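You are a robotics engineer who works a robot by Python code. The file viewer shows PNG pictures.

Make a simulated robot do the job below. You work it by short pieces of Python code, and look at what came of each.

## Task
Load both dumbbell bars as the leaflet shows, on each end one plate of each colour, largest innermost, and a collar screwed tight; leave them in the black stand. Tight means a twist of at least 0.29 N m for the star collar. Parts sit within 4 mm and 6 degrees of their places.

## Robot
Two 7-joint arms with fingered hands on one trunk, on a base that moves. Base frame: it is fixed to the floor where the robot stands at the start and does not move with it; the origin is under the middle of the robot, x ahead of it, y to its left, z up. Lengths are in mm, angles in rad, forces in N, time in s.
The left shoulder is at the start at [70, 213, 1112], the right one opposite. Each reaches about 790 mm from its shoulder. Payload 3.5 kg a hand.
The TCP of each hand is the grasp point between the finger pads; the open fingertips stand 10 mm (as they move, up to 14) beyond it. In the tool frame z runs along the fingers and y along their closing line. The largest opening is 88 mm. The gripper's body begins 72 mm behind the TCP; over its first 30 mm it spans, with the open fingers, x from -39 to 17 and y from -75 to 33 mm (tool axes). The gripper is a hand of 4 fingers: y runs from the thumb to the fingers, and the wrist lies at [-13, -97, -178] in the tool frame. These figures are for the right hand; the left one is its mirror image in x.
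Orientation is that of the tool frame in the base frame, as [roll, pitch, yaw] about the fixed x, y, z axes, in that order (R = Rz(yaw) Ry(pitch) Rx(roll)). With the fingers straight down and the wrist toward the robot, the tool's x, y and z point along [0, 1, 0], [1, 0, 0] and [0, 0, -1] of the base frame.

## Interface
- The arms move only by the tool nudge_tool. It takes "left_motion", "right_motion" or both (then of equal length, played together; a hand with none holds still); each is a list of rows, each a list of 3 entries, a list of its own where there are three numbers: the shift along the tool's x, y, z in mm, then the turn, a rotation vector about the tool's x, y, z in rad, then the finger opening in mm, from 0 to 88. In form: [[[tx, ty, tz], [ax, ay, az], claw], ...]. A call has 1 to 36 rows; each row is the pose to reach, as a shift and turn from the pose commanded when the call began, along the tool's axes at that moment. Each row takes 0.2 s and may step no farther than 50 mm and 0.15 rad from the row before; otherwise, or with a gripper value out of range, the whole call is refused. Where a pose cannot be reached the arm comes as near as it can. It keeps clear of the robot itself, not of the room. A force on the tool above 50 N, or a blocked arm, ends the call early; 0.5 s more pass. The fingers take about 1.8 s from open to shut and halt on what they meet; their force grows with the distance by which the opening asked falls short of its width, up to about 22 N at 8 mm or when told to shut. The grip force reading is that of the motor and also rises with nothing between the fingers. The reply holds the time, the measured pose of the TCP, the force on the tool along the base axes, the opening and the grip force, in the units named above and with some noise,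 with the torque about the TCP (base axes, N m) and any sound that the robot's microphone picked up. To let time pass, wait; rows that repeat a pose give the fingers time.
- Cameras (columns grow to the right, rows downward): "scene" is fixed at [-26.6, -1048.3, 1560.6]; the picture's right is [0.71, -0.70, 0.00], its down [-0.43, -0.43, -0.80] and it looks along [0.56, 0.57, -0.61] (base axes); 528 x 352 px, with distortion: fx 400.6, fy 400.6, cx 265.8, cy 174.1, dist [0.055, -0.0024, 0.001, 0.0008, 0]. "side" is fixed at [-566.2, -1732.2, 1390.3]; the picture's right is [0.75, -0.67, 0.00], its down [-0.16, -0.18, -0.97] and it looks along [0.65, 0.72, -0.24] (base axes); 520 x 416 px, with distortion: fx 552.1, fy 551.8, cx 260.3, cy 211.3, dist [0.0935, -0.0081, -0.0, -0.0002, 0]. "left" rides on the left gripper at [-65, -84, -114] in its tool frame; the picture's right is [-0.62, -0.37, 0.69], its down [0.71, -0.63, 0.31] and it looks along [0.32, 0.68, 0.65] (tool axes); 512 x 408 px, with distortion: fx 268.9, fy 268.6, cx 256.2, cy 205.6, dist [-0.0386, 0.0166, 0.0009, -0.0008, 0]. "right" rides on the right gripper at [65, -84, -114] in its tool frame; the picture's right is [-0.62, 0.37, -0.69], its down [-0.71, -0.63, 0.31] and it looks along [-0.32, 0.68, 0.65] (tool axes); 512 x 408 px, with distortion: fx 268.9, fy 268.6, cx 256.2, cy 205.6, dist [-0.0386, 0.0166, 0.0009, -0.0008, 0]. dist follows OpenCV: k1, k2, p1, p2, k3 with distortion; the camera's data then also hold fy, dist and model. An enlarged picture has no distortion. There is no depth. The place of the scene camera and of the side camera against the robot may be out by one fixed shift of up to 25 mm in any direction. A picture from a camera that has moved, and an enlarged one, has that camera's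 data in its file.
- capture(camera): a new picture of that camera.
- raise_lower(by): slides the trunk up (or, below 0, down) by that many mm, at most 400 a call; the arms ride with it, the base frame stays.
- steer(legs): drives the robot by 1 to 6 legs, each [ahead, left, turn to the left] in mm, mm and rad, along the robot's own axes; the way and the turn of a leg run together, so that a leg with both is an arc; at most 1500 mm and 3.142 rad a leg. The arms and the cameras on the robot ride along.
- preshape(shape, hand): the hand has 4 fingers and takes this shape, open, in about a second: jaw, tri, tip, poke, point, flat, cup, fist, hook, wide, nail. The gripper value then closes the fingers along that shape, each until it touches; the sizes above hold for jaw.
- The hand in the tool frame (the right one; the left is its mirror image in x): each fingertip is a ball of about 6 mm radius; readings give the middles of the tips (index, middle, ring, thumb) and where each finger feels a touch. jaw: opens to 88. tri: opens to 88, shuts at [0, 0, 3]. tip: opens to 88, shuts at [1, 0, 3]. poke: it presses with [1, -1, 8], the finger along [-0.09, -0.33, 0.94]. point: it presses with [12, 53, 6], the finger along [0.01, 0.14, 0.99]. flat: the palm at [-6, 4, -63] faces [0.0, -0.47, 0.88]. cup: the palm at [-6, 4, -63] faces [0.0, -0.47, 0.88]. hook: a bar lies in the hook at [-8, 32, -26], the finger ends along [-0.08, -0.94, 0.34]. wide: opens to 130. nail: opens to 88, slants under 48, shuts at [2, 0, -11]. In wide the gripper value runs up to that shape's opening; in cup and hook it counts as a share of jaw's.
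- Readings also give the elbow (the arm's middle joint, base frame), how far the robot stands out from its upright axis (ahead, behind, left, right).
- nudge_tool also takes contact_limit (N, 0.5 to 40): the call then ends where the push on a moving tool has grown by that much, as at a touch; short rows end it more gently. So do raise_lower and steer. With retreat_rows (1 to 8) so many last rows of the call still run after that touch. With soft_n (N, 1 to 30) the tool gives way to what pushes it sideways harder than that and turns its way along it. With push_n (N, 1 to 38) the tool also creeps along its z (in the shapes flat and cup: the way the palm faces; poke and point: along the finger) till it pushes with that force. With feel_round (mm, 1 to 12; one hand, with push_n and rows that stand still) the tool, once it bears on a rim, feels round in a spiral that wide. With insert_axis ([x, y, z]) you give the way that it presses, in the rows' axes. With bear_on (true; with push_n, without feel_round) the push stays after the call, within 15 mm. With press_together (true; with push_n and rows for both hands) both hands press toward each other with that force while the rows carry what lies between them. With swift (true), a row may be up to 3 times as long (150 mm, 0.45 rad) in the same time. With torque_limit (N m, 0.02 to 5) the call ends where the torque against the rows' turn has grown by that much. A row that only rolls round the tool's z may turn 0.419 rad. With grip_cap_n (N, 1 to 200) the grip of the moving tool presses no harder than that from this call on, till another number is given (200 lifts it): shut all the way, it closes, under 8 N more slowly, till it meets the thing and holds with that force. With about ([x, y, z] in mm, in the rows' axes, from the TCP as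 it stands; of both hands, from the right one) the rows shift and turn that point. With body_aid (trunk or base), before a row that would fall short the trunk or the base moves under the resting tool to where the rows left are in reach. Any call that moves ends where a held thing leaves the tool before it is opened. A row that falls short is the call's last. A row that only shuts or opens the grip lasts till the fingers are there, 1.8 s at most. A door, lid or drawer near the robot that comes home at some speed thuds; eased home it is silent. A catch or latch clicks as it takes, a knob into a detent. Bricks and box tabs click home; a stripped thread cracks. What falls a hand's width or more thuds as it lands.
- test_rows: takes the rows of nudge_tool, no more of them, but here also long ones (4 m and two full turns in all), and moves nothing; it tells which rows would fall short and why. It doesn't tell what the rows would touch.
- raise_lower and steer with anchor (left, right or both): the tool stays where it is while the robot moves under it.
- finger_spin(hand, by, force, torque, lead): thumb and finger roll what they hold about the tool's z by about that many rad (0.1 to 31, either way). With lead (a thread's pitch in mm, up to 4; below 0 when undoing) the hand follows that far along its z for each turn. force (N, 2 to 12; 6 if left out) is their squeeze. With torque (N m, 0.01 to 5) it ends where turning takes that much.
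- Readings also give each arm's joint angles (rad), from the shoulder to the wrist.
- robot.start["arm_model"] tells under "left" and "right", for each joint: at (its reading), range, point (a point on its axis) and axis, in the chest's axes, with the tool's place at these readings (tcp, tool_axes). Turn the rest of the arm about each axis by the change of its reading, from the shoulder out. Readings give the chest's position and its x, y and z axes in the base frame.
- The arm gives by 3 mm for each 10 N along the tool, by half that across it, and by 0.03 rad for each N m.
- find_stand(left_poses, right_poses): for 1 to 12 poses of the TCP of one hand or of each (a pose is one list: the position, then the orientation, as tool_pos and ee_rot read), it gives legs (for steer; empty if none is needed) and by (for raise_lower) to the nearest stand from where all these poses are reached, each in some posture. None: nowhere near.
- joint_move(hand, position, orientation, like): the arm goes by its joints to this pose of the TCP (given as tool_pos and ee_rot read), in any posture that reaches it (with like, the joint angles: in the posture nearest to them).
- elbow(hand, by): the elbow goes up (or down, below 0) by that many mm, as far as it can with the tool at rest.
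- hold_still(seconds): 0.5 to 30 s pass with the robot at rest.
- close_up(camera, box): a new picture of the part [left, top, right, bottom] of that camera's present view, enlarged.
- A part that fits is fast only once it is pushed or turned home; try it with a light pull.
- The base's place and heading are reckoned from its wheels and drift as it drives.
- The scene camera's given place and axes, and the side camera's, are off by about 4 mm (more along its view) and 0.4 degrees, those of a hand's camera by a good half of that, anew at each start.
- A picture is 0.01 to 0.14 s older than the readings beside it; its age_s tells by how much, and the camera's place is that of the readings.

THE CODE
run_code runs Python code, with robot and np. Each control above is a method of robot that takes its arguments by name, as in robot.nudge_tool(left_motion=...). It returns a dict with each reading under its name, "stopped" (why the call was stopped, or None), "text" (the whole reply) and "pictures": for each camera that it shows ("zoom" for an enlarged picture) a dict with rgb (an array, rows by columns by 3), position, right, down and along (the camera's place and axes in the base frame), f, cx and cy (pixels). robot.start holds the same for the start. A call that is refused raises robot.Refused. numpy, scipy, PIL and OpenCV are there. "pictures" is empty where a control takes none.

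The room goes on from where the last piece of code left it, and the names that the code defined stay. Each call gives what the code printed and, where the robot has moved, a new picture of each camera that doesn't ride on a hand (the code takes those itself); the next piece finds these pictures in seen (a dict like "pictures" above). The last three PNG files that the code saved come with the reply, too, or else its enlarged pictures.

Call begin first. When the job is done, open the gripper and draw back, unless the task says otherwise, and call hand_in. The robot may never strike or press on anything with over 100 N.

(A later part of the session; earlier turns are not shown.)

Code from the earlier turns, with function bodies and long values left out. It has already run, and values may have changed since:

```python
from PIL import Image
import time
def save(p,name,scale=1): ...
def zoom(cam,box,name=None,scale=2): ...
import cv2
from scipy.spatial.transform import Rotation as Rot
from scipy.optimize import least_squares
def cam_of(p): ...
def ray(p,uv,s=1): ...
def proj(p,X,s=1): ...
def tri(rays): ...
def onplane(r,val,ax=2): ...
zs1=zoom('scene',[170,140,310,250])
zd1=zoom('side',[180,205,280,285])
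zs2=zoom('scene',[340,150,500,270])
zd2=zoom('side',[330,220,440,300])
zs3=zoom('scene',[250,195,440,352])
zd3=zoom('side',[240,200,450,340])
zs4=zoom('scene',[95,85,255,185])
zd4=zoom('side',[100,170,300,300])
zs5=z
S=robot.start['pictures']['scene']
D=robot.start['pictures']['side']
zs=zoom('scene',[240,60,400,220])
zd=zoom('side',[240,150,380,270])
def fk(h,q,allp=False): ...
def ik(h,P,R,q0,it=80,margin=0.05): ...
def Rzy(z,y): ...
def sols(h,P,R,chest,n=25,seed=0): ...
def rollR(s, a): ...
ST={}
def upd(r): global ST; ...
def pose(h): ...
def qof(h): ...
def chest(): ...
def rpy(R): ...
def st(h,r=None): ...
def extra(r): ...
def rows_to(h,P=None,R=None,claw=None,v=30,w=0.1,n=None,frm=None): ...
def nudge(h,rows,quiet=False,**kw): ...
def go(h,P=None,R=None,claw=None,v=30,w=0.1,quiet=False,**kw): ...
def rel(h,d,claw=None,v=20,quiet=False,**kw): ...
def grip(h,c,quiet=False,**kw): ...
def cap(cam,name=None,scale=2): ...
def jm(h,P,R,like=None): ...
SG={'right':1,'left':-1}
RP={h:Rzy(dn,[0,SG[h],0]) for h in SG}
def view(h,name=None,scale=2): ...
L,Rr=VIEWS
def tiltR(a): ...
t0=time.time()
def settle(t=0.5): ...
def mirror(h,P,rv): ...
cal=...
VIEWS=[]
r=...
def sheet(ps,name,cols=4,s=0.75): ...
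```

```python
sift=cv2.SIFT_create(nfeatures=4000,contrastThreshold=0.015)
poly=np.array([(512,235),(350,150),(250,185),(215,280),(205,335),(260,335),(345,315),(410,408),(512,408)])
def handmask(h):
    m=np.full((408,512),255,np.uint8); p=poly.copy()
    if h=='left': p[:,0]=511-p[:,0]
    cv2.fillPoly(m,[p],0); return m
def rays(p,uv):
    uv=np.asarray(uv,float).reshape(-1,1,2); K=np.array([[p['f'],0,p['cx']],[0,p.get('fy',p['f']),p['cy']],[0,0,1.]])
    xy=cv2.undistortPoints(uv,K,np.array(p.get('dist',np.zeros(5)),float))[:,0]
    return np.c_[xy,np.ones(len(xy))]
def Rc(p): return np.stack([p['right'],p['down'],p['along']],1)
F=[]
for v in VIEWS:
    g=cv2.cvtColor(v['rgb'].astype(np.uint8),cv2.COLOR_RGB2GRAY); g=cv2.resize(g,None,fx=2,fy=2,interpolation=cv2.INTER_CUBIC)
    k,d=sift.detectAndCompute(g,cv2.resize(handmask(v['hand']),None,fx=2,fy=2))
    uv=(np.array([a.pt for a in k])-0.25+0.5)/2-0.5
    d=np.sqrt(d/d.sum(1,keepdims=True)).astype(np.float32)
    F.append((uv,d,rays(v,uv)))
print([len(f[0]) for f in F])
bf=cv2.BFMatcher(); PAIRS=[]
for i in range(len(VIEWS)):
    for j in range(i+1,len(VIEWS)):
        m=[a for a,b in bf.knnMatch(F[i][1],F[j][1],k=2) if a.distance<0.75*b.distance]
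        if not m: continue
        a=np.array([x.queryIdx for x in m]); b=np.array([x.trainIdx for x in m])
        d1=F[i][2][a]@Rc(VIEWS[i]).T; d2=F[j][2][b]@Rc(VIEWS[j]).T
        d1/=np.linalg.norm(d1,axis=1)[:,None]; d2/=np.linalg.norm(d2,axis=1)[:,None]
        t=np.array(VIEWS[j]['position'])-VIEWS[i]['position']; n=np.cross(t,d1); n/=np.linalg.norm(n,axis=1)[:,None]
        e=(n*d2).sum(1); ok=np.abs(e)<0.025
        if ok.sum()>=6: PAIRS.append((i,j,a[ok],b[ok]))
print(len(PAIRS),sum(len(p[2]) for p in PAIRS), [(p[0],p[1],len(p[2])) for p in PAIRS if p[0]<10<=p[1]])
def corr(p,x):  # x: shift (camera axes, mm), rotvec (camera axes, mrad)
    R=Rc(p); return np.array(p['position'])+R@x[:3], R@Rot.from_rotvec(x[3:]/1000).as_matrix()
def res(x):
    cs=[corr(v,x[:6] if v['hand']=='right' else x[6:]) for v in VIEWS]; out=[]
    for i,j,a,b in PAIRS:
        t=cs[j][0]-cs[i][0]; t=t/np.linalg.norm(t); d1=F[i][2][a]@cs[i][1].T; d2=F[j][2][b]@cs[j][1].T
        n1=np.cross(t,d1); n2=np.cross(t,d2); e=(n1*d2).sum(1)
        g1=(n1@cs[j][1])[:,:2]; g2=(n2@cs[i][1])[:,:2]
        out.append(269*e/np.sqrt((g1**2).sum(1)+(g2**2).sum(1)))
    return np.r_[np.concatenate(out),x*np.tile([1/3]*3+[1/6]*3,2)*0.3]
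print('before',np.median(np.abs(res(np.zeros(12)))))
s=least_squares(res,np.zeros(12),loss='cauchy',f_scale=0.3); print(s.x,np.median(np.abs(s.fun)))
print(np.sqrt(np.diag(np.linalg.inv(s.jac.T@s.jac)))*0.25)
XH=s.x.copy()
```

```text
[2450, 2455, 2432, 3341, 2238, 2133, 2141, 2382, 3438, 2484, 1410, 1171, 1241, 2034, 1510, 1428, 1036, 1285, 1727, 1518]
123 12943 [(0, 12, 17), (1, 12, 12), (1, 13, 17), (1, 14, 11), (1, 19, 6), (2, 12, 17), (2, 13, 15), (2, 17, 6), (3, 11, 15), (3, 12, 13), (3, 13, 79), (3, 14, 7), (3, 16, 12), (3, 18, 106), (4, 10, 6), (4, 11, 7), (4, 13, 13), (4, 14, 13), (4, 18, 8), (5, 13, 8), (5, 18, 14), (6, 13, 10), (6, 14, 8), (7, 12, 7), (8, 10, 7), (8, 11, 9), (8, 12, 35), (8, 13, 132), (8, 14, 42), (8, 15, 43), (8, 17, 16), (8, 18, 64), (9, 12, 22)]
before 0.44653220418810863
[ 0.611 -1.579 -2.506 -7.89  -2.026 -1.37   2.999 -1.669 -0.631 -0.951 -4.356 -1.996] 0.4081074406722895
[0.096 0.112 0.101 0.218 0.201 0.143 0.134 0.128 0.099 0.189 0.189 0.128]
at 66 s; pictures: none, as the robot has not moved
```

```python
def res2(x,sp=1.0,sr=2.0):
    cs=[]
    for k,v in enumerate(VIEWS):
        cs.append(corr(v,(x[:6] if v['hand']=='right' else x[6:12])+x[12+6*k:18+6*k]))
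    out=[]
    for i,j,a,b in PAIRS:
        t=cs[j][0]-cs[i][0]; t=t/np.linalg.norm(t); d1=F[i][2][a]@cs[i][1].T; d2=F[j][2][b]@cs[j][1].T
        n1=np.cross(t,d1); n2=np.cross(t,d2); e=(n1*d2).sum(1)
        g1=(n1@cs[j][1])[:,:2]; g2=(n2@cs[i][1])[:,:2]
        out.append(269*e/np.sqrt((g1**2).sum(1)+(g2**2).sum(1)))
    return np.r_[np.concatenate(out),x[:12]*np.tile([1/3]*3+[1/6]*3,2)*0.3,x[12:]*np.tile([1/sp]*3+[1/sr]*3,len(VIEWS))*0.3]
t0=time.time()
s2=least_squares(res2,np.r_[XH,np.zeros(6*len(VIEWS))],loss='soft_l1',f_scale=0.2,max_nfev=25); print(time.time()-t0,s2.x[:12],np.median(np.abs(s2.fun)))
for k,v in enumerate(VIEWS):
    d=s2.x[12+6*k:18+6*k]; print(v['hand'],(Rc(v)@d[:3]).round(1),(Rc(v)@d[3:]).round(1),v['q'].round(2),v['age_s'])
```

```text
42.75516152381897 [-0.869  0.336 -1.138 -3.564  1.968 -4.19   0.379  0.138  0.44  -0.734 -0.01  -2.155] 0.17894294266378794
right [ 0.4 -0.6 -0.8] [-1.2 -0.1  0.4] [ 2.48  0.3  -0.68  1.71 -1.18 -0.87 -1.46] 0.091
right [-0.5  0.2  0.2] [ 0.3 -1.1  2. ] [ 2.44  0.05 -0.5   1.97 -1.08 -0.55 -1.45] 0.085
right [-1.3 -1.3 -0.8] [ 0.7 -0.8 -0.4] [ 2.46 -0.25 -0.36  1.86 -0.91 -0.52 -1.2 ] 0.092
right [-1.1 -0.6  1.4] [ 3.2 -0.2  0.6] [ 2.58  0.04 -0.44  2.09 -0.86 -0.23 -1.03] 0.092
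right [ 0.3 -0.6 -0. ] [0.4 0.1 2.3] [ 2.54  0.45 -0.64  2.09 -1.12 -0.51 -1.44] 0.093
right [-0.4  0.9  0.3] [-0.1 -1.  -0.1] [ 2.27  0.35 -0.22  1.43 -1.08 -1.08 -0.97] 0.093
right [-0.3  0.5 -0.4] [-2.  -1.7 -0.8] [ 2.19  0.05 -0.21  1.24 -1.09 -1.19 -1.12] 0.093
right [-0.1  0.1  1.3] [ 0.2 -1.1 -0.9] [ 2.39  0.05 -0.7   1.59 -1.11 -0.7  -1.6 ] 0.077
right [0.4 0.1 0. ] [ 0.4  0.4 -0.6] [ 2.47  0.36 -0.76  1.53 -0.99 -0.72 -1.18] 0.094
right [ 0.3  0.1 -0.9] [-0.2  0.5 -0.4] [ 2.54  0.37 -0.68  1.65 -1.2  -0.96 -1.39] 0.095
left [-0.1 -0.3  0. ] [-0.7  1.   1.9] [ 2.73  1.1   0.35  1.76  0.94 -0.95 -2.44] 0.069
left [-0.9  1.1  0.4] [1.9 0.3 0.2] [ 2.44  1.02  0.58  2.03  0.6  -0.64 -2.  ] 0.07
left [-0.2  0.5 -0.4] [-0.8 -0.4 -1.2] [ 2.37  0.63  0.68  1.92  0.65 -0.56 -1.8 ] 0.087
left [ 0.7 -0.2  0.8] [0.7 1.5 0.1] [ 2.49  1.09  0.65  2.12  0.65 -0.28 -1.46] 0.07
left [-0.4 -0.2  0.2] [0.7 1.  1. ] [ 2.68  1.68  0.61  2.11  0.9  -0.58 -1.94] 0.071
left [ 1.4 -0.5  0.8] [ 0.6 -1.  -0.2] [ 2.31  0.76  0.52  1.55  0.62 -1.16 -2.01] 0.071
left [ 0.4  0.5 -0.3] [-2.2  0.6 -2.5] [ 2.27  0.3   0.39  1.4   0.54 -1.24 -2.24] 0.081
left [ 0.6 -0.2 -1.3] [-1.7  1.1 -1.3] [ 2.61  0.7   0.21  1.68  0.54 -0.85 -2.44] 0.072
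left [ 0.6 -0.2  1. ] [0.2 0.3 0.2] [ 2.82  0.99  0.08  1.6   0.76 -0.79 -2.1 ] 0.082
left [ 0.3 -0.5 -0.6] [-0.9  1.1  0.3] [ 2.87  0.96  0.07  1.74  0.69 -1.08 -2.35] 0.073
at 66 s; pictures: none, as the robot has not moved
```

```python
XC={'right':s2.x[:6].copy(),'left':s2.x[6:12].copy(),'scene':np.zeros(6),'side':np.zeros(6)}
def fixed(p,x):
    q=dict(p); P,R=corr(p,x); q['position']=P; q['right'],q['down'],q['along']=R.T; return q
VC=[fixed(v,XC[v['hand']]+s2.x[12+6*k:18+6*k]) for k,v in enumerate(VIEWS)]
FZ=[('scene',z) for z in (zs,zs1,zs2,zs3,zs4,zs5)]+[('side',z) for z in (zd,zd1,zd2,zd3,zd4)]
FF=[]
for c,z in FZ:
    g=cv2.cvtColor(z['rgb'].astype(np.uint8),cv2.COLOR_RGB2GRAY); g=cv2.resize(g,None,fx=2,fy=2,interpolation=cv2.INTER_CUBIC)
    k,d=sift.detectAndCompute(g,None); uv=(np.array([a.pt for a in k])-0.25+0.5)/2-0.5
    FF.append((uv,np.sqrt(d/d.sum(1,keepdims=True)).astype(np.float32),rays(z,uv)))
sh=np.array([-13,12,11.])
x0=np.r_[Rc(zs).T@sh,0,0,0,Rc(zd).T@sh,0,0,0]
ALL=[(None,v,F[k]) for k,v in enumerate(VC)]+[(c,z,FF[k]) for k,(c,z) in enumerate(FZ)]
def cpose(e,x): return corr(e[1],np.zeros(6) if e[0] is None else (x[:6] if e[0]=='scene' else x[6:]))
def gap(e1,e2,a,b,x):
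    (o1,R1),(o2,R2)=cpose(e1,x),cpose(e2,x); d1=e1[2][2][a]@R1.T; d2=e2[2][2][b]@R2.T
    n=np.cross(d1,d2); nn=np.linalg.norm(n,axis=1); t=o2-o1
    l1=(np.cross(t,d2)*n).sum(1)/nn**2; l2=(np.cross(t,d1)*n).sum(1)/nn**2
    return (n@t)/nn/np.sqrt((l1/e1[1]['f'])**2+(l2/e2[1]['f'])**2),o1+d1*l1[:,None]
P2=[]
for j in range(20,len(ALL)):
    for i in range(j):
        if ALL[i][0]==ALL[j][0]: continue
        m=[a for a,b in bf.knnMatch(ALL[i][2][1],ALL[j][2][1],k=2) if a.distance<0.75*b.distance]
        if not m: continue
        a=np.array([x.queryIdx for x in m]); b=np.array([x.trainIdx for x in m]); e,X=gap(ALL[i],ALL[j],a,b,x0)
        ok=(np.abs(e)<10)&(X[:,0]>330)&(X[:,0]<1000)&(X[:,2]>780)&(X[:,2]<1100)&(np.abs(X[:,1]+350)<620)
        if ok.sum()>=3: P2.append((i,j,a[ok],b[ok]))
for c in ('scene','side'): print(c,sum(len(p[2]) for p in P2 if ALL[p[1]][0]==c and p[0]<10),sum(len(p[2]) for p in P2 if ALL[p[1]][0]==c and 10<=p[0]<20),sum(len(p[2]) for p in P2 if ALL[p[1]][0]==c and p[0]>=20))
def res3(x): return np.r_[np.concatenate([gap(ALL[i],ALL[j],a,b,x)[0] for i,j,a,b in P2]),(x-x0)*np.tile([1/8]*3+[1/10]*3,2)*0.3]
s3=least_squares(res3,x0,loss='cauchy',f_scale=1.0); s3=least_squares(res3,s3.x,loss='cauchy',f_scale=0.4)
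print(s3.x,np.median(np.abs(s3.fun)),np.sqrt(np.diag(np.linalg.inv(s3.jac.T@s3.jac)))*0.35)
XC['scene']=s3.x[:6]; XC['side']=s3.x[6:]
print(Rc(zs)@XC['scene'][:3],Rc(zd)@XC['side'][:3])
def T2(za,zb,lst):
    for n,a,b in lst: print(n,*tri([ray(fixed(za,XC['scene']),a,2),ray(fixed(zb,XC['side']),b,2)]))
T2(zs1,zd1,[('NL',(168,467),(76,577)),('NR',(329,609),(287,675)),('FR',(773,341),(923,505)),('FL',(607,227),(703,421))])
T2(zs2,zd2,[('bar1 end',(735,640),(741,573)),('bar2 end',(836,531),(913,509)),('table corner',(895,528),(1036,575)),('holder corner',(468,598),(412,603))])
T2(zs3,zd3,[('rack NL',(149,434),(37,527)),('rack FR',(901,427),(714,536))]); T2(zs4,zd4,[('rack FR',(783,423),(598,400)),('table FL',(842,110),(654,289))])
```

```text
scene 2963 684 0
side 861 572 1680
[-24.658  -4.503  11.622  -0.199   4.637   1.981 -25.623  -0.867  12.414   3.966   4.175   0.183] 0.16833164611097864 [0.511 0.466 0.243 0.391 0.431 0.21  0.776 1.024 0.576 0.517 0.397 0.321]
[-9.082 25.865 -3.454] [-10.954  26.203  -2.196]
NL [ 382.717 -288.091  803.876] [0.1, 0.1]
NR [ 379.146 -402.045  803.359] [0.1, 0.1]
FR [ 625.507 -413.561  804.727] [0.2, 0.2]
FL [ 630.279 -299.36   805.291] [0.2, 0.2]
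bar1 end [ 718.215 -888.864  833.536] [0.5, 0.5]
bar2 end [ 804.779 -892.503  833.493] [0.7, 0.7]
table corner [ 861.628 -903.802  801.162] [0.2, 0.2]
holder corner [ 689.752 -794.014  804.912] [0.7, 0.7]
rack NL [ 352.755 -620.098  804.733] [0.1, 0.1]
rack FR [ 617.68  -880.554  806.337] [0.2, 0.2]
rack FR [652.647 -85.378 805.485] [0.1, 0.1]
table FL [910.771 173.805 798.951] [0.3, 0.3]
at 66 s; pictures: none, as the robot has not moved
```

```python
from PIL import ImageDraw
def cap(cam,name=None,scale=2):
    p=fixed(robot.capture(camera=cam)['pictures'][cam],XC[cam]); p['cam']=cam
    if cam in SG: p['pose']=pose(cam)
    if name: save(p,name,scale)
    return p
def zoom(cam,box,name=None,scale=2):
    z=fixed(robot.close_up(camera=cam,box=[int(round(b)) for b in box])['pictures']['zoom'],XC[cam]); z['cam']=cam
    if cam in SG: z['pose']=pose(cam)
    if name: save(z,name,scale)
    return z
FIX={'scene':fixed(S,XC['scene']),'side':fixed(D,XC['side'])}
def look(cam,X,size,name=None,scale=2):
    p=FIX[cam] if cam in FIX else cap(cam)
    H,W=p['rgb'].shape[:2]; q=dict(p); q['dist']=None
    u,v=proj(q,X)[0]; dep=(np.array(X)-p['position'])@p['along']
    hh=max(H/6,size/dep*p['f']); hh=min(hh,H); ww=hh*W/H
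    l=np.clip(u-ww/2,0,W-ww); t=np.clip(v-hh/2,0,H-hh)
    return zoom(cam,[l,t,l+ww,t+hh],name,scale)
def draw(p,lines,name=None,s=2,col=(0,255,255)):
    im=Image.fromarray(p['rgb'].astype(np.uint8)); im=im.resize((int(im.width*s),int(im.height*s)),Image.LANCZOS); d=ImageDraw.Draw(im)
    for L in lines:
        uv=proj(p,L,s)
        if len(uv)==1: u,v=uv[0]; d.line([u-5,v,u+5,v],fill=col); d.line([u,v-5,u,v+5],fill=col)
        else: d.line([tuple(a) for a in uv],fill=col,width=1)
    if name: im.save(name)
    return np.array(im)
def circ(c,n,r,N=72):
    n=np.array(n,float); n/=np.linalg.norm(n); a=np.cross(n,[0,0,1] if abs(n[2])<0.9 else [1,0,0]); a/=np.linalg.norm(a); b=np.cross(a,n)
    t=np.linspace(0,2*np.pi,N+1); return np.array(c)+r*(np.cos(t)[:,None]*a+np.sin(t)[:,None]*b)
YAW=-0.046; EX=np.array([np.cos(YAW),np.sin(YAW),0]); EY=np.array([-np.sin(YAW),np.cos(YAW),0]); EZ=np.array([0,0,1.]); RS=np.stack([EX,EY,EZ],1)
O=np.array([504.4,-350.8,0])
def W(a,b,c): return O+a*EX+b*EY+c*EZ
def Lc(X): return RS.T@(np.array(X)-O)
za=look('scene',W(81,0,860),100,'a.png'); zb=look('side',W(81,0,860),100,'b.png'); zc=look('right',W(-81,0,850),150,'c.png')
```

```text
at 66 s; pictures: a.png, b.png, c.png
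```

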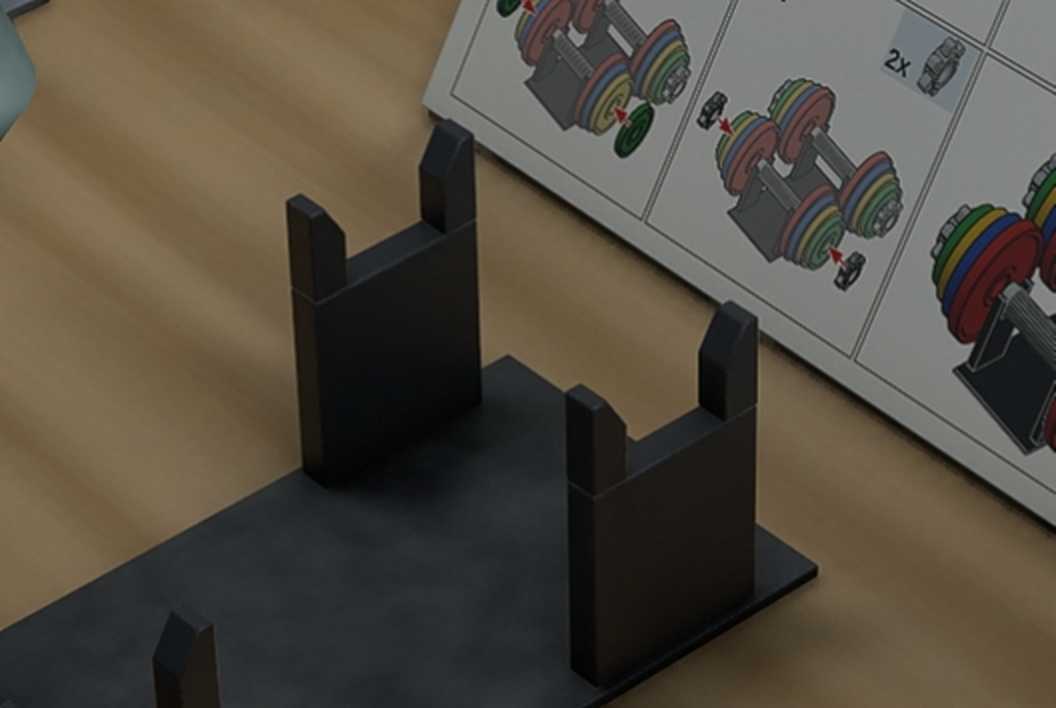

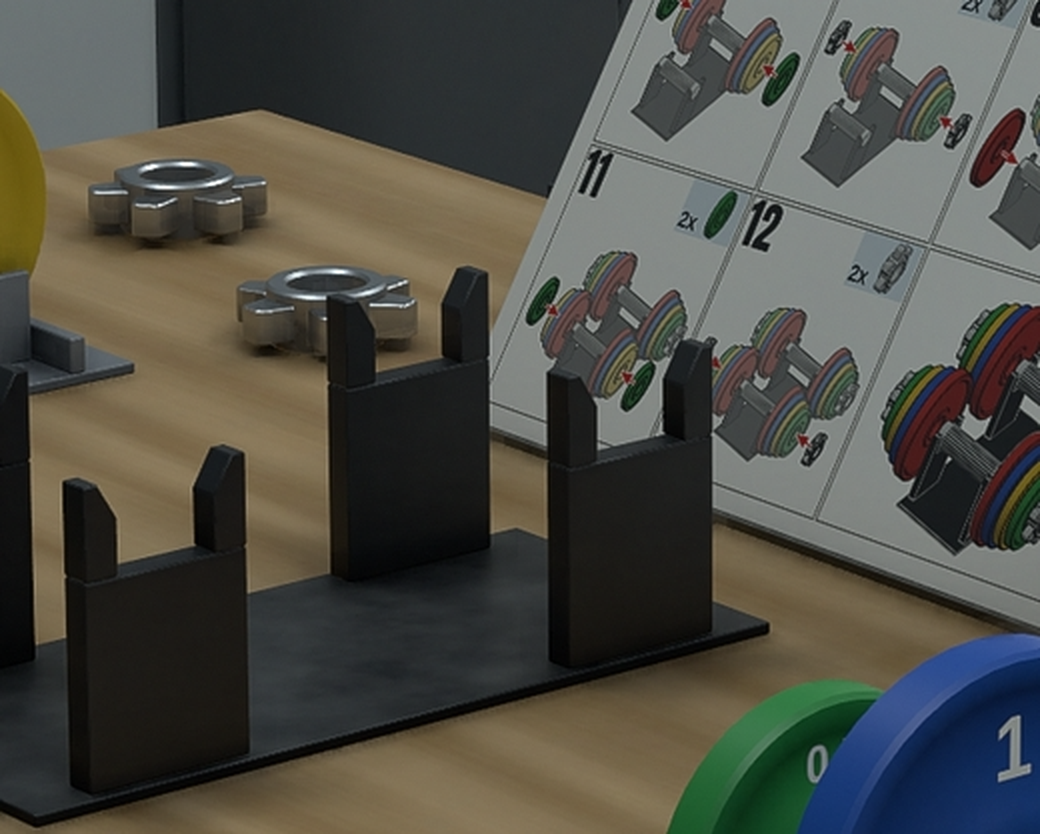

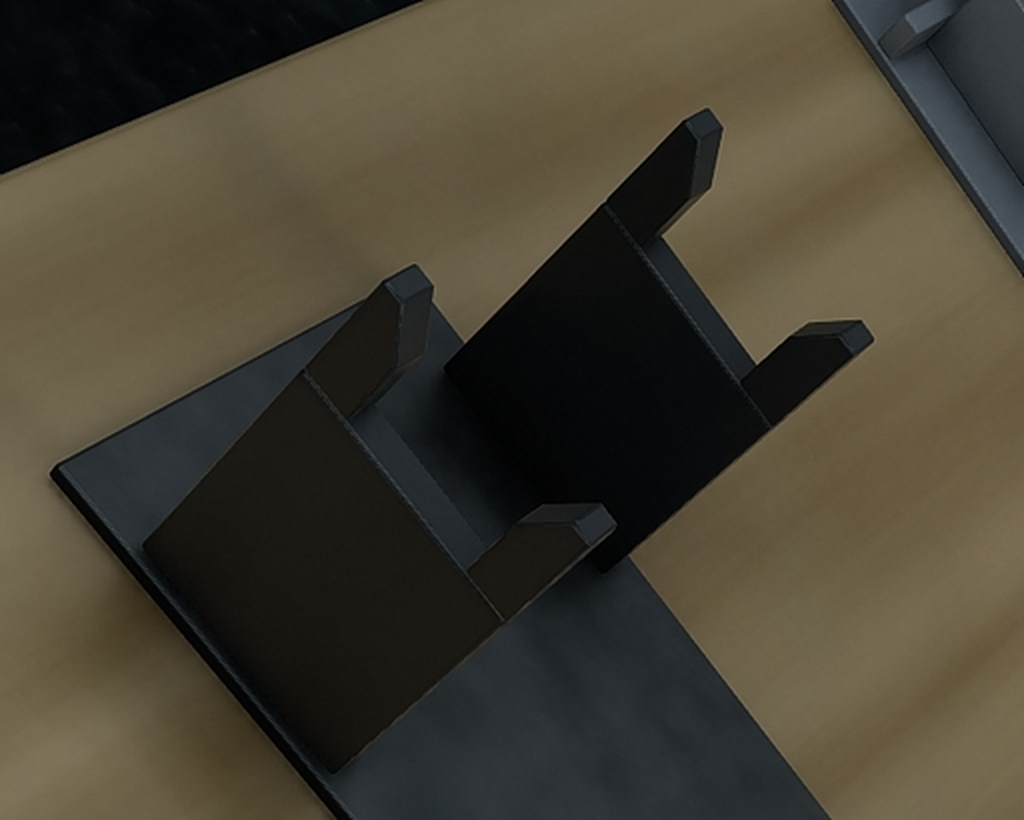

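```python
def T(lst,*zz):
    for e in lst:
        X,g=tri([ray(z,uv,2) for z,uv in zip(zz,e[1:]) if uv is not None]); print(e[0],X.round(1),'loc',Lc(X).round(1),g)
T([('FR seat near outer',(596,498),(568,469)),('FR seat near inner-y',(568,482),(548,460)),('FR seat far outer',(756,406),(711,436)),('FR slot near',(626,479),(597,462)),('FR slot far',(725,421),(685,440)),('FR top',(596,401),(569,379)),('FR chamfer low',(626,427),(596,405)),
 ('FL seat near -y',(317,303),(347,389)),('FL seat near +y',(292,288),(329,382)),('FL seat far -y',(476,220),(489,360)),('FL slot near',(346,286),(376,383)),('FL slot far',(445,233),(462,364)),('base FR',(818,568),(768,624)),('base FL',(508,356),(517,529))],za,zb)
T([('NR seat near outer',(305,371),(87,584)),('NR seat far outer',(505,622),(245,547)),('NR slot near',(347,420),(118,578)),('NR slot far',(467,571),(216,552)),('base NR',(57,467),(36,820))],zc,zb)
z1=look('scene',[765,-800,833],130,'a.png'); z2=look('scene',[770,-660,833],130,'b.png'); z3=look('side',[765,-780,833],150,'c.png')
```

```text
FR seat near outer [ 556.1 -408.   863.4] loc [ 54.3 -54.8 863.4] [0.2, 0.2]
FR seat near inner-y [ 555.1 -400.4  864.4] loc [ 52.9 -47.2 864.4] [0.1, 0.1]
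FR seat far outer [ 607.  -409.8  863. ] loc [105.2 -54.2 863. ] [0.0, 0.0]
FR slot near [ 566.2 -408.   863.3] loc [ 64.4 -54.3 863.3] [0.1, 0.1]
FR slot far [ 597.5 -409.3  863.7] loc [ 95.6 -54.2 863.7] [0.2, 0.2]
FR top [ 559.8 -404.4  887.5] loc [ 57.8 -51.  887.5] [0.3, 0.3]
FR chamfer low [ 564.7 -409.6  880.3] loc [ 62.9 -55.9 880.3] [0.0, 0.0]
FL seat near -y [ 560.6 -307.3  863.4] loc [ 54.2  46.  863.4] [0.2, 0.2]
FL seat near +y [ 560.3 -299.1  863.7] loc [ 53.5  54.2 863.7] [0.1, 0.1]
FL seat far -y [ 612.3 -308.5  862.3] loc [105.9  47.2 862.3] [0.1, 0.1]
FL slot near [ 570.8 -307.2  863.2] loc [ 64.3  46.6 863.2] [0.3, 0.3]
FL slot far [ 602.8 -307.6  862.7] loc [ 96.3  47.7 862.7] [0.1, 0.1]
base FR [ 625.3 -413.9  805.2] loc [123.7 -57.5 805.2] [0.1, 0.1]
base FL [ 630.6 -299.2  805.1] loc [123.7  57.4 805.1] [0.1, 0.1]
NR seat near outer [ 398.1 -399.4  862.7] loc [-104.   -53.4  862.7] [0.2, 0.2]
NR seat far outer [ 449.3 -400.4  862.1] loc [-52.8 -52.1 862.1] [0.2, 0.2]
NR slot near [ 408.2 -399.   862.3] loc [-93.9 -52.6 862.3] [0.5, 0.5]
NR slot far [ 439.  -401.   863.2] loc [-63.  -53.2 863.2] [0.4, 0.4]
base NR [ 379.1 -400.6  803.2] loc [-122.9  -55.5  803.2] [0.4, 0.4]
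at 66 s; pictures: a.png, b.png, c.png
```

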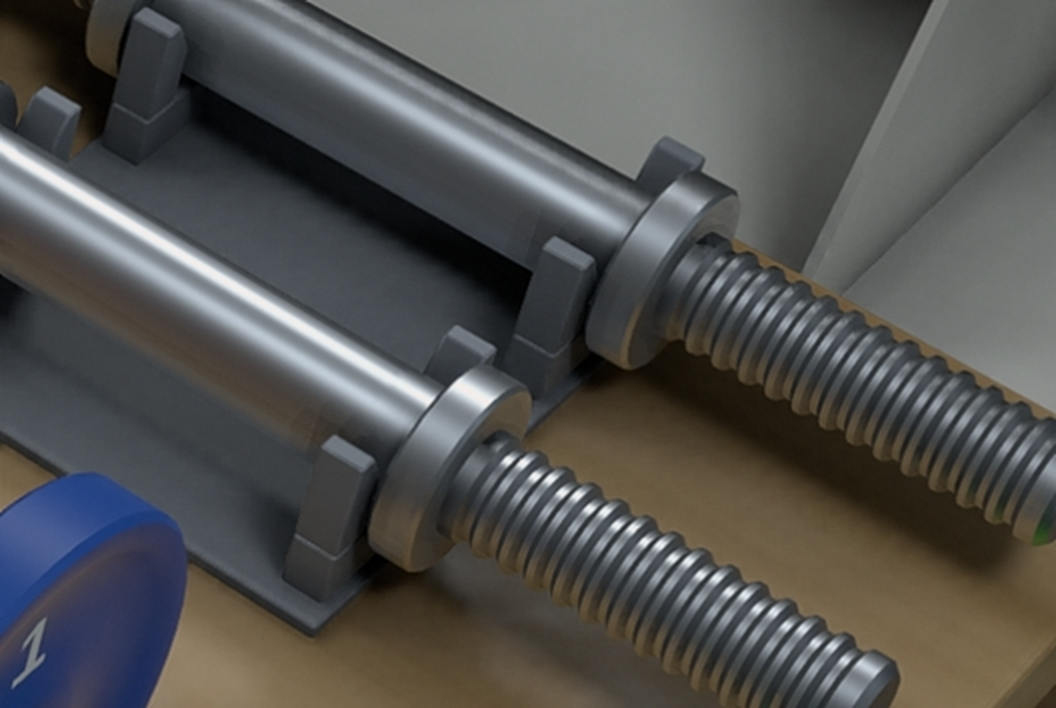

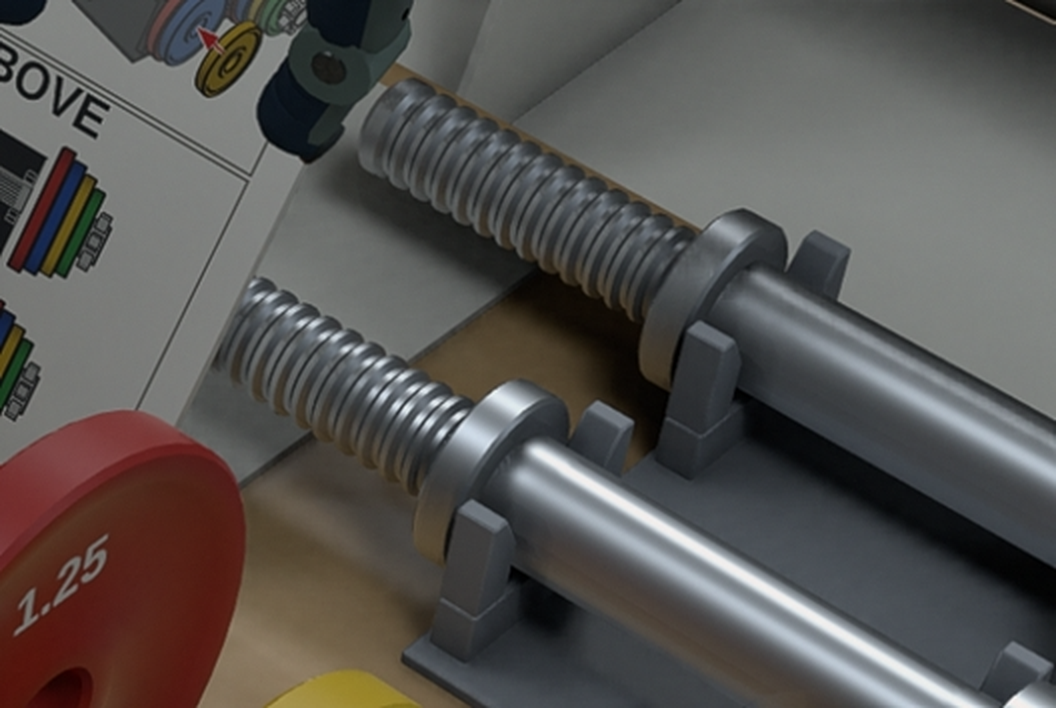

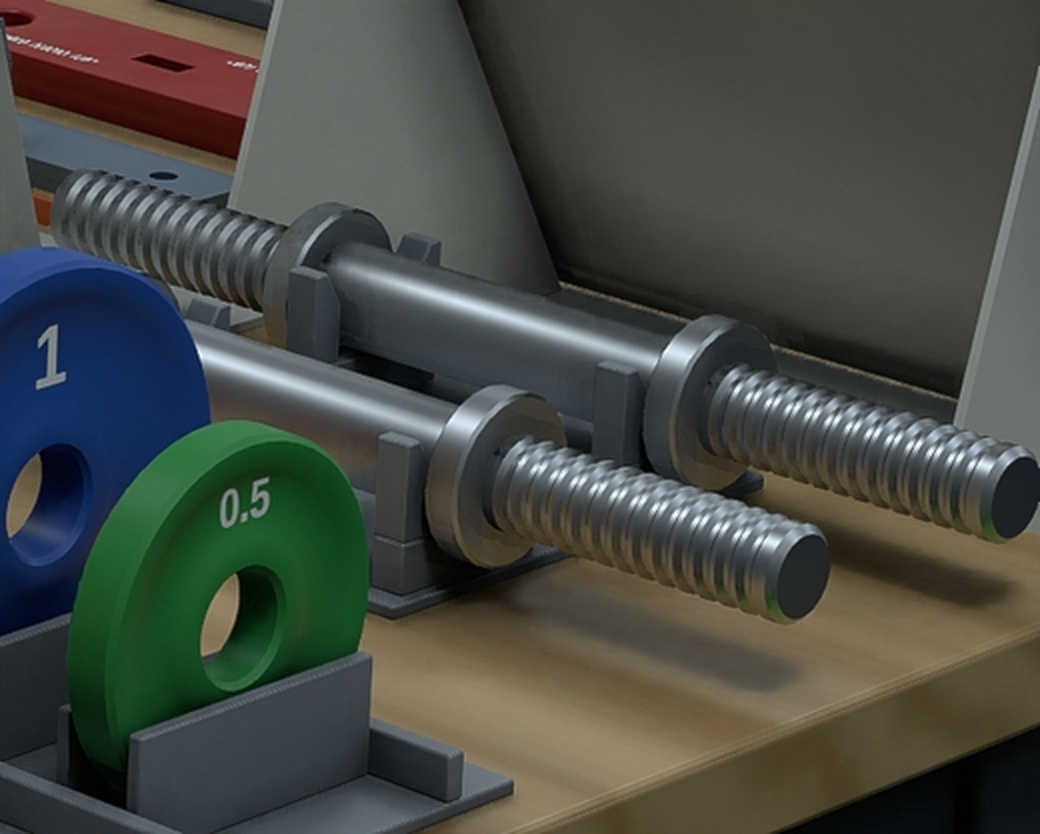

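```python
def dist_curve(p,curve,uv,s=2):
    c=proj(p,curve,s); a=c[:-1]; d=c[1:]-a; out=[]
    for u in np.atleast_2d(uv):
        t=np.clip(((u-a)*d).sum(1)/(d*d).sum(1),0,1); e=u-(a+t[:,None]*d); k=np.argmin((e*e).sum(1))
        out.append(np.sign(d[k,0]*e[k,1]-d[k,1]*e[k,0])*np.linalg.norm(e[k]))
    return np.array(out)
def dist_cyl(p,c,n,r,uv,s=2):
    out=[]
    for u in uv:
        o,d=ray(p,u,s); m=np.cross(d,n); m/=np.linalg.norm(m); out.append((abs((c-o)@m)-r)*p['f']*s/np.linalg.norm(c-o))
    return np.array(out)
def sil(p,c,n,r,a,b):
    v=c-p['position']; m=np.cross(v,n); m/=np.linalg.norm(m)
    return [np.array([c+n*a+sg*m*r,c+n*b+sg*m*r]) for sg in(1,-1)]
BAR=dict(si=56,so=65,rs=22,rh=15,rt=12.5,L=150)
def barlines(p,c,n,B=None):
    B=B or BAR; c=np.array(c,float); n=np.array(n,float); L=[]
    for sg in(1,-1):
        L+=[circ(c+sg*n*B['si'],n,B['rs']),circ(c+sg*n*B['so'],n,B['rs']),circ(c+sg*n*B['L'],n,B['rt']-2)]+sil(p,c,n,B['rt'],sg*B['so'],sg*B['L'])
    return L+sil(p,c,n,B['rh'],-B['si'],B['si'])
b1=np.array([718.2,-888.9,833.5])+EY*150; b2=np.array([804.8,-892.5,833.5])+EY*150
for z,n in((z1,'a.png'),(z2,'b.png'),(z3,'c.png')): draw(z,barlines(z,b1,EY)+barlines(z,b2,EY),n)
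print(b1,b2)
```

```text
[ 725.098 -739.059  833.5  ] [ 811.698 -742.659  833.5  ]
at 66 s; pictures: a.png, b.png, c.png
```

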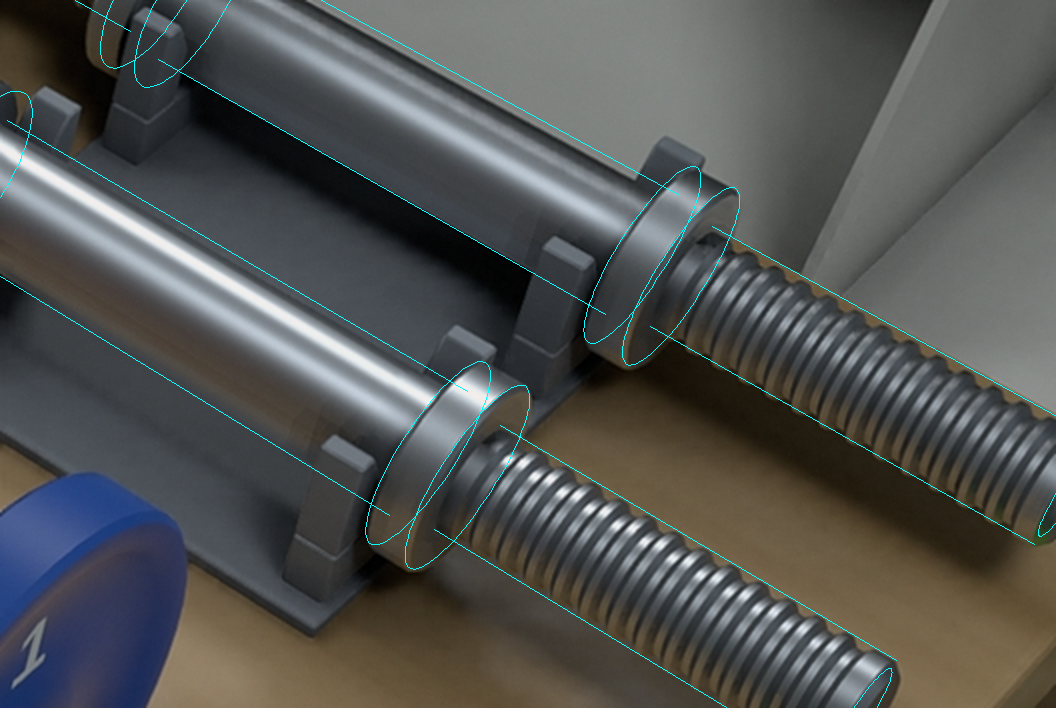

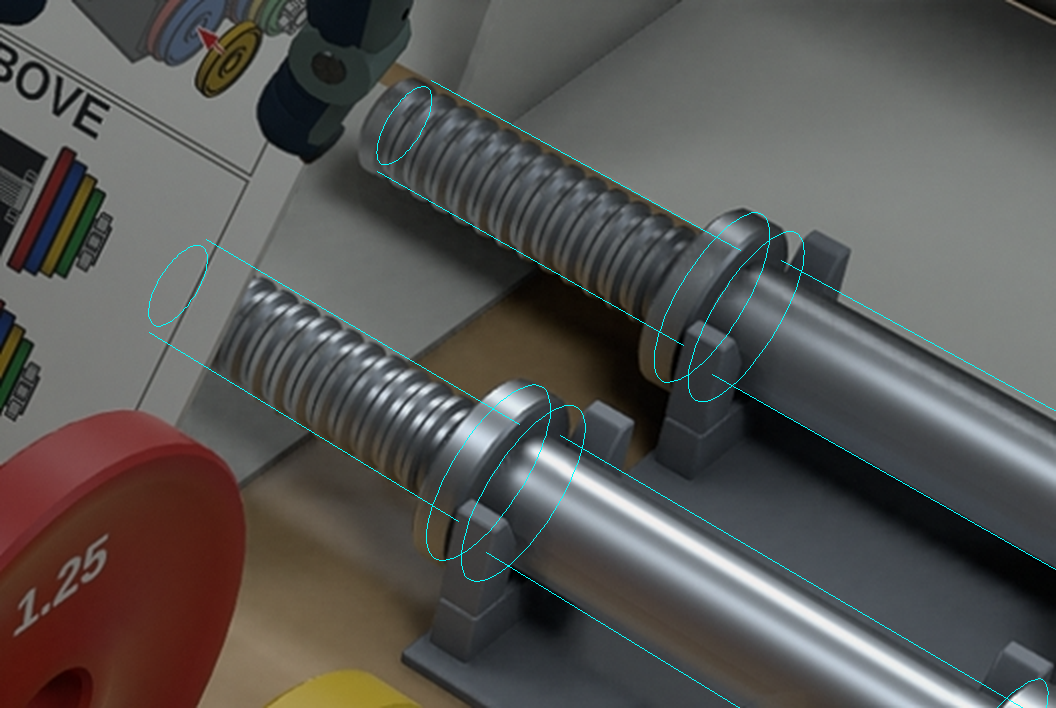

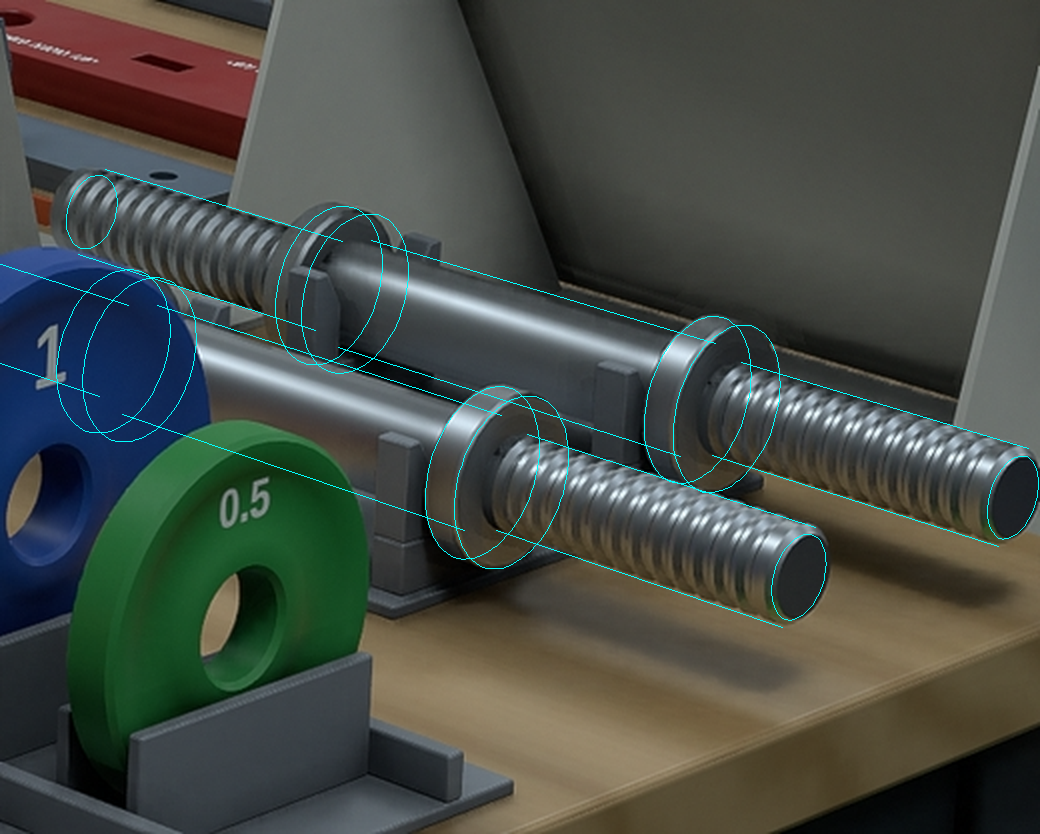

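```python
BAR.update(si=58,so=67.5,L=153); b1=b1+2.5*EY; b2=b2+2.5*EY
fs=lambda z: fixed(z,XC['scene']); fd=lambda z: fixed(z,XC['side'])
T([('leaf TL',(353,31),(272,87)),('leaf TR',(863,251),(860,197)),('sign fin1 tip',(860,290),(934,372))],fs(zs),fd(zd))
T([('sign fin2 tip',(880,70),(956,157)),('fin2 foot',(716,425),(900,385))],fs(zs2),fd(zd3))
T([('sign top right',(518,158),(452,197))],*[dict(FIX[c]) for c in('scene','side')]) if False else None
print('sign TR',tri([ray(FIX['scene'],(518,158)),ray(FIX['side'],(452,205))]))
print('leaf BL',onplane(ray(fs(zs),(199,416),2),803))
v=VC[8]; draw(v,barlines(v,b1,EY)+barlines(v,b2,EY),'a.png'); v=VC[7]; draw(v,barlines(v,b1,EY)+barlines(v,b2,EY),'b.png')
z=zoom('scene',[370,90,528,260],'c.png')
```

```text
leaf TL [ 839.1 -211.3 1066.6] loc [ 328.   154.7 1066.6] [0.5, 0.5]
leaf TR [ 813.9 -628.8 1067. ] loc [ 322.  -263.4 1067. ] [0.1, 0.1]
sign fin1 tip [ 968.9 -560.5  949.1] loc [ 473.7 -188.1  949.1] [0.3, 0.3]
sign fin2 tip [ 958.9 -810.2  948.2] loc [ 475.1 -438.   948.2] [0.2, 0.2]
fin2 foot [ 861.4 -830.1  818. ] loc [ 378.7 -462.4  818. ] [11.2, 11.2]
sign TR (array([ 935.948, -884.363, 1006.73 ]), [2.0, 2.0])
leaf BL [ 695.408 -197.271  803.   ]
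at 66 s; pictures: a.png, b.png, c.png
```

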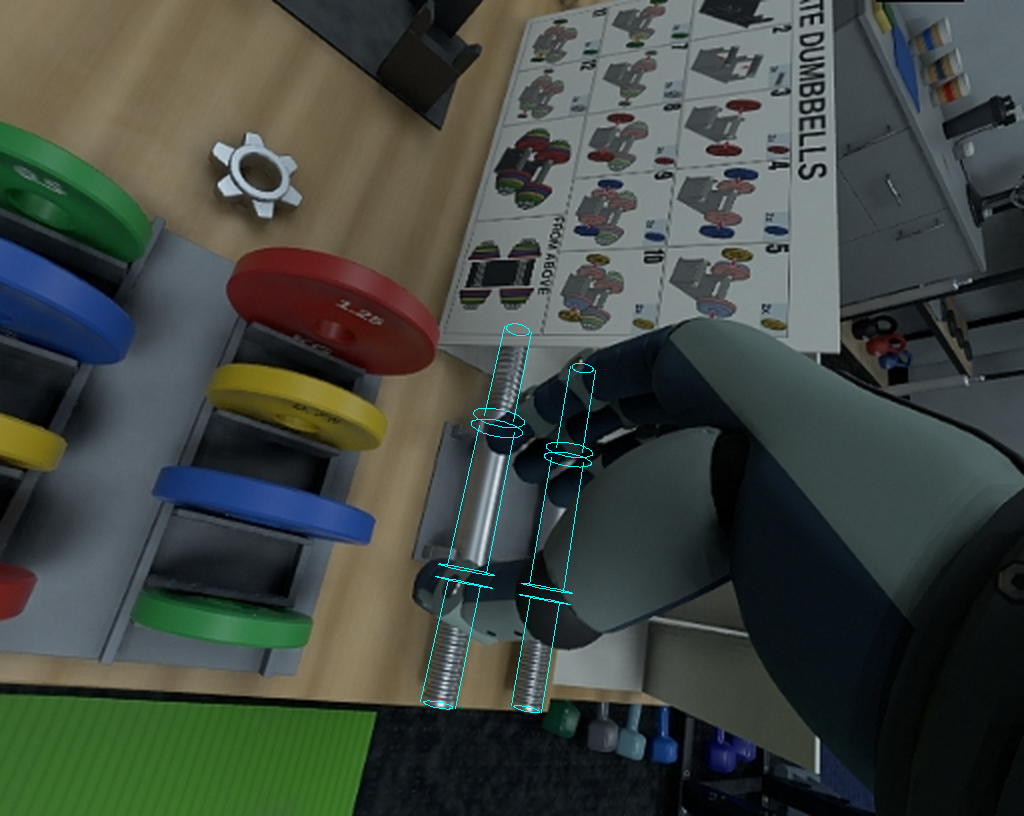

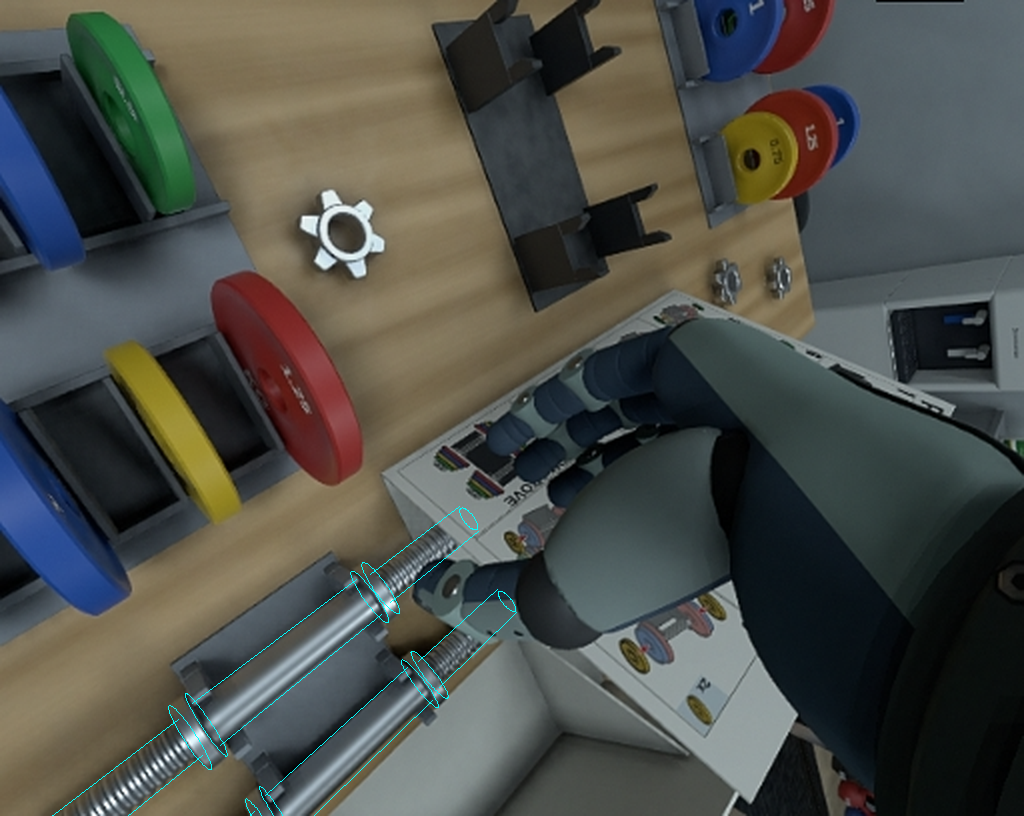

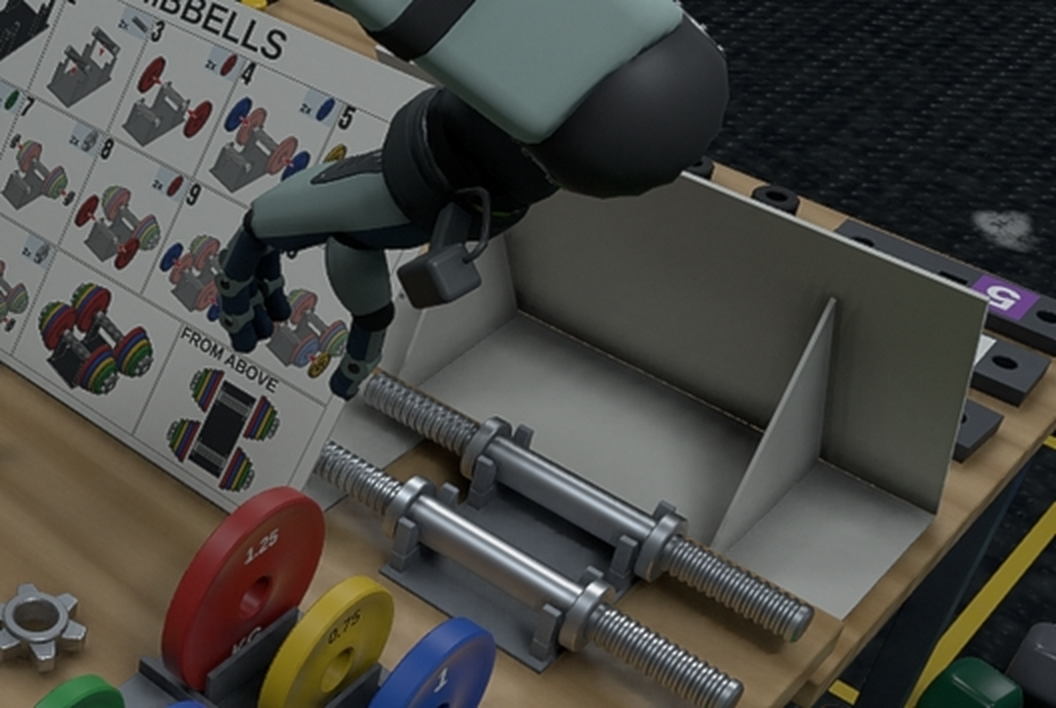

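```python
r=upd(robot.raise_lower(by=-90,anchor='both')); print(r['stopped'],ST['chest position']); st('left'); st('right')
Rb=RS@tiltR(0.15)
print(robot.test_rows(right_motion=rows_to('right',[720,-760,1020],Rb))['text'][:300])
go('right',[720,-760,1020],Rb,claw=58)
print(robot.test_rows(right_motion=rows_to('right',b2+[0,0,-6],Rb))['text'][:300])
go('right',b2+[-8,-4,70],Rb); settle(); st('right'); print(qof('right'),ST['right_elbow'],ST['right_fingertips'])
p=cap('right'); draw(p,barlines(p,b1,EY)+barlines(p,b2,EY),'a.png')
z=look('side',b2+[-60,0,80],330,'b.png')
```

```text
None [118.1, -352.9, 1123.1]
l P [ 518.2   -1.5 1079.5] z [ 0.004  0.003 -1.   ] y [ 0.004 -1.    -0.003] F [-0.9 -0.3 -0.8] T [-0.03 -0.04  0.03] gap 38.9 g 0.0  
r P [ 519.2 -697.9 1081.7] z [ 0.     0.002 -1.   ] y [0.003 1.    0.002] F [-0.1 -0.3  0. ] T [0.03 0.01 0.01] gap 39.6 g 0.0  
every row is in reach
right fingertips at the last pose, as now bent (base frame): [[747.0, -756.0, 1020.0], [746.0, -770.0, 1021.0], [745.0, -784.0, 1023.0], [694.0, -759.0, 1014.0]]
r P [ 718.9 -759.4 1020.1] z [ 0.147 -0.005 -0.989] y [ 0.988 -0.04   0.147] F [-0.1 -0.4 -0.8] T [-0.04 -0.01  0.02] gap 57.8 g 0.0  
   extra {"right joints allow a turn about the tool's z of": [2.269, -1.222]}
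every row is in reach
right fingertips at the last pose, as now bent (base frame): [[850.0, -738.0, 829.0], [848.0, -752.0, 830.0], [848.0, -766.0, 833.0], [779.0, -739.0, 819.0]]
r P [ 806.3 -745.1  904.4] z [ 0.154 -0.006 -0.988] y [ 0.987 -0.049  0.154] F [ 0.5 -0.7  0.1] T [ 0.02 -0.03 -0.02] gap 57.9 g 0.0  
   extra {"right joints allow a turn about the tool's z of": [1.396, -0.524]}
r P [ 806.5 -745.1  904.3] z [ 0.154 -0.007 -0.988] y [ 0.987 -0.048  0.154] F [ 0.   0.9 -0.1] T [-0.01 -0.01  0.01] gap 57.9 g 0.1  
[ 2.021  0.302 -0.248  1.066 -0.316 -0.136 -0.129] [442.8, -667.0, 1220.2] [[5.1, 35.3, 4.4], [-9.1, 34.4, 3.1], [-23.3, 35.7, 0.4], [-0.2, -36.1, 3.2]]
at 75 s; pictures: scene, side, a.png, b.png
```

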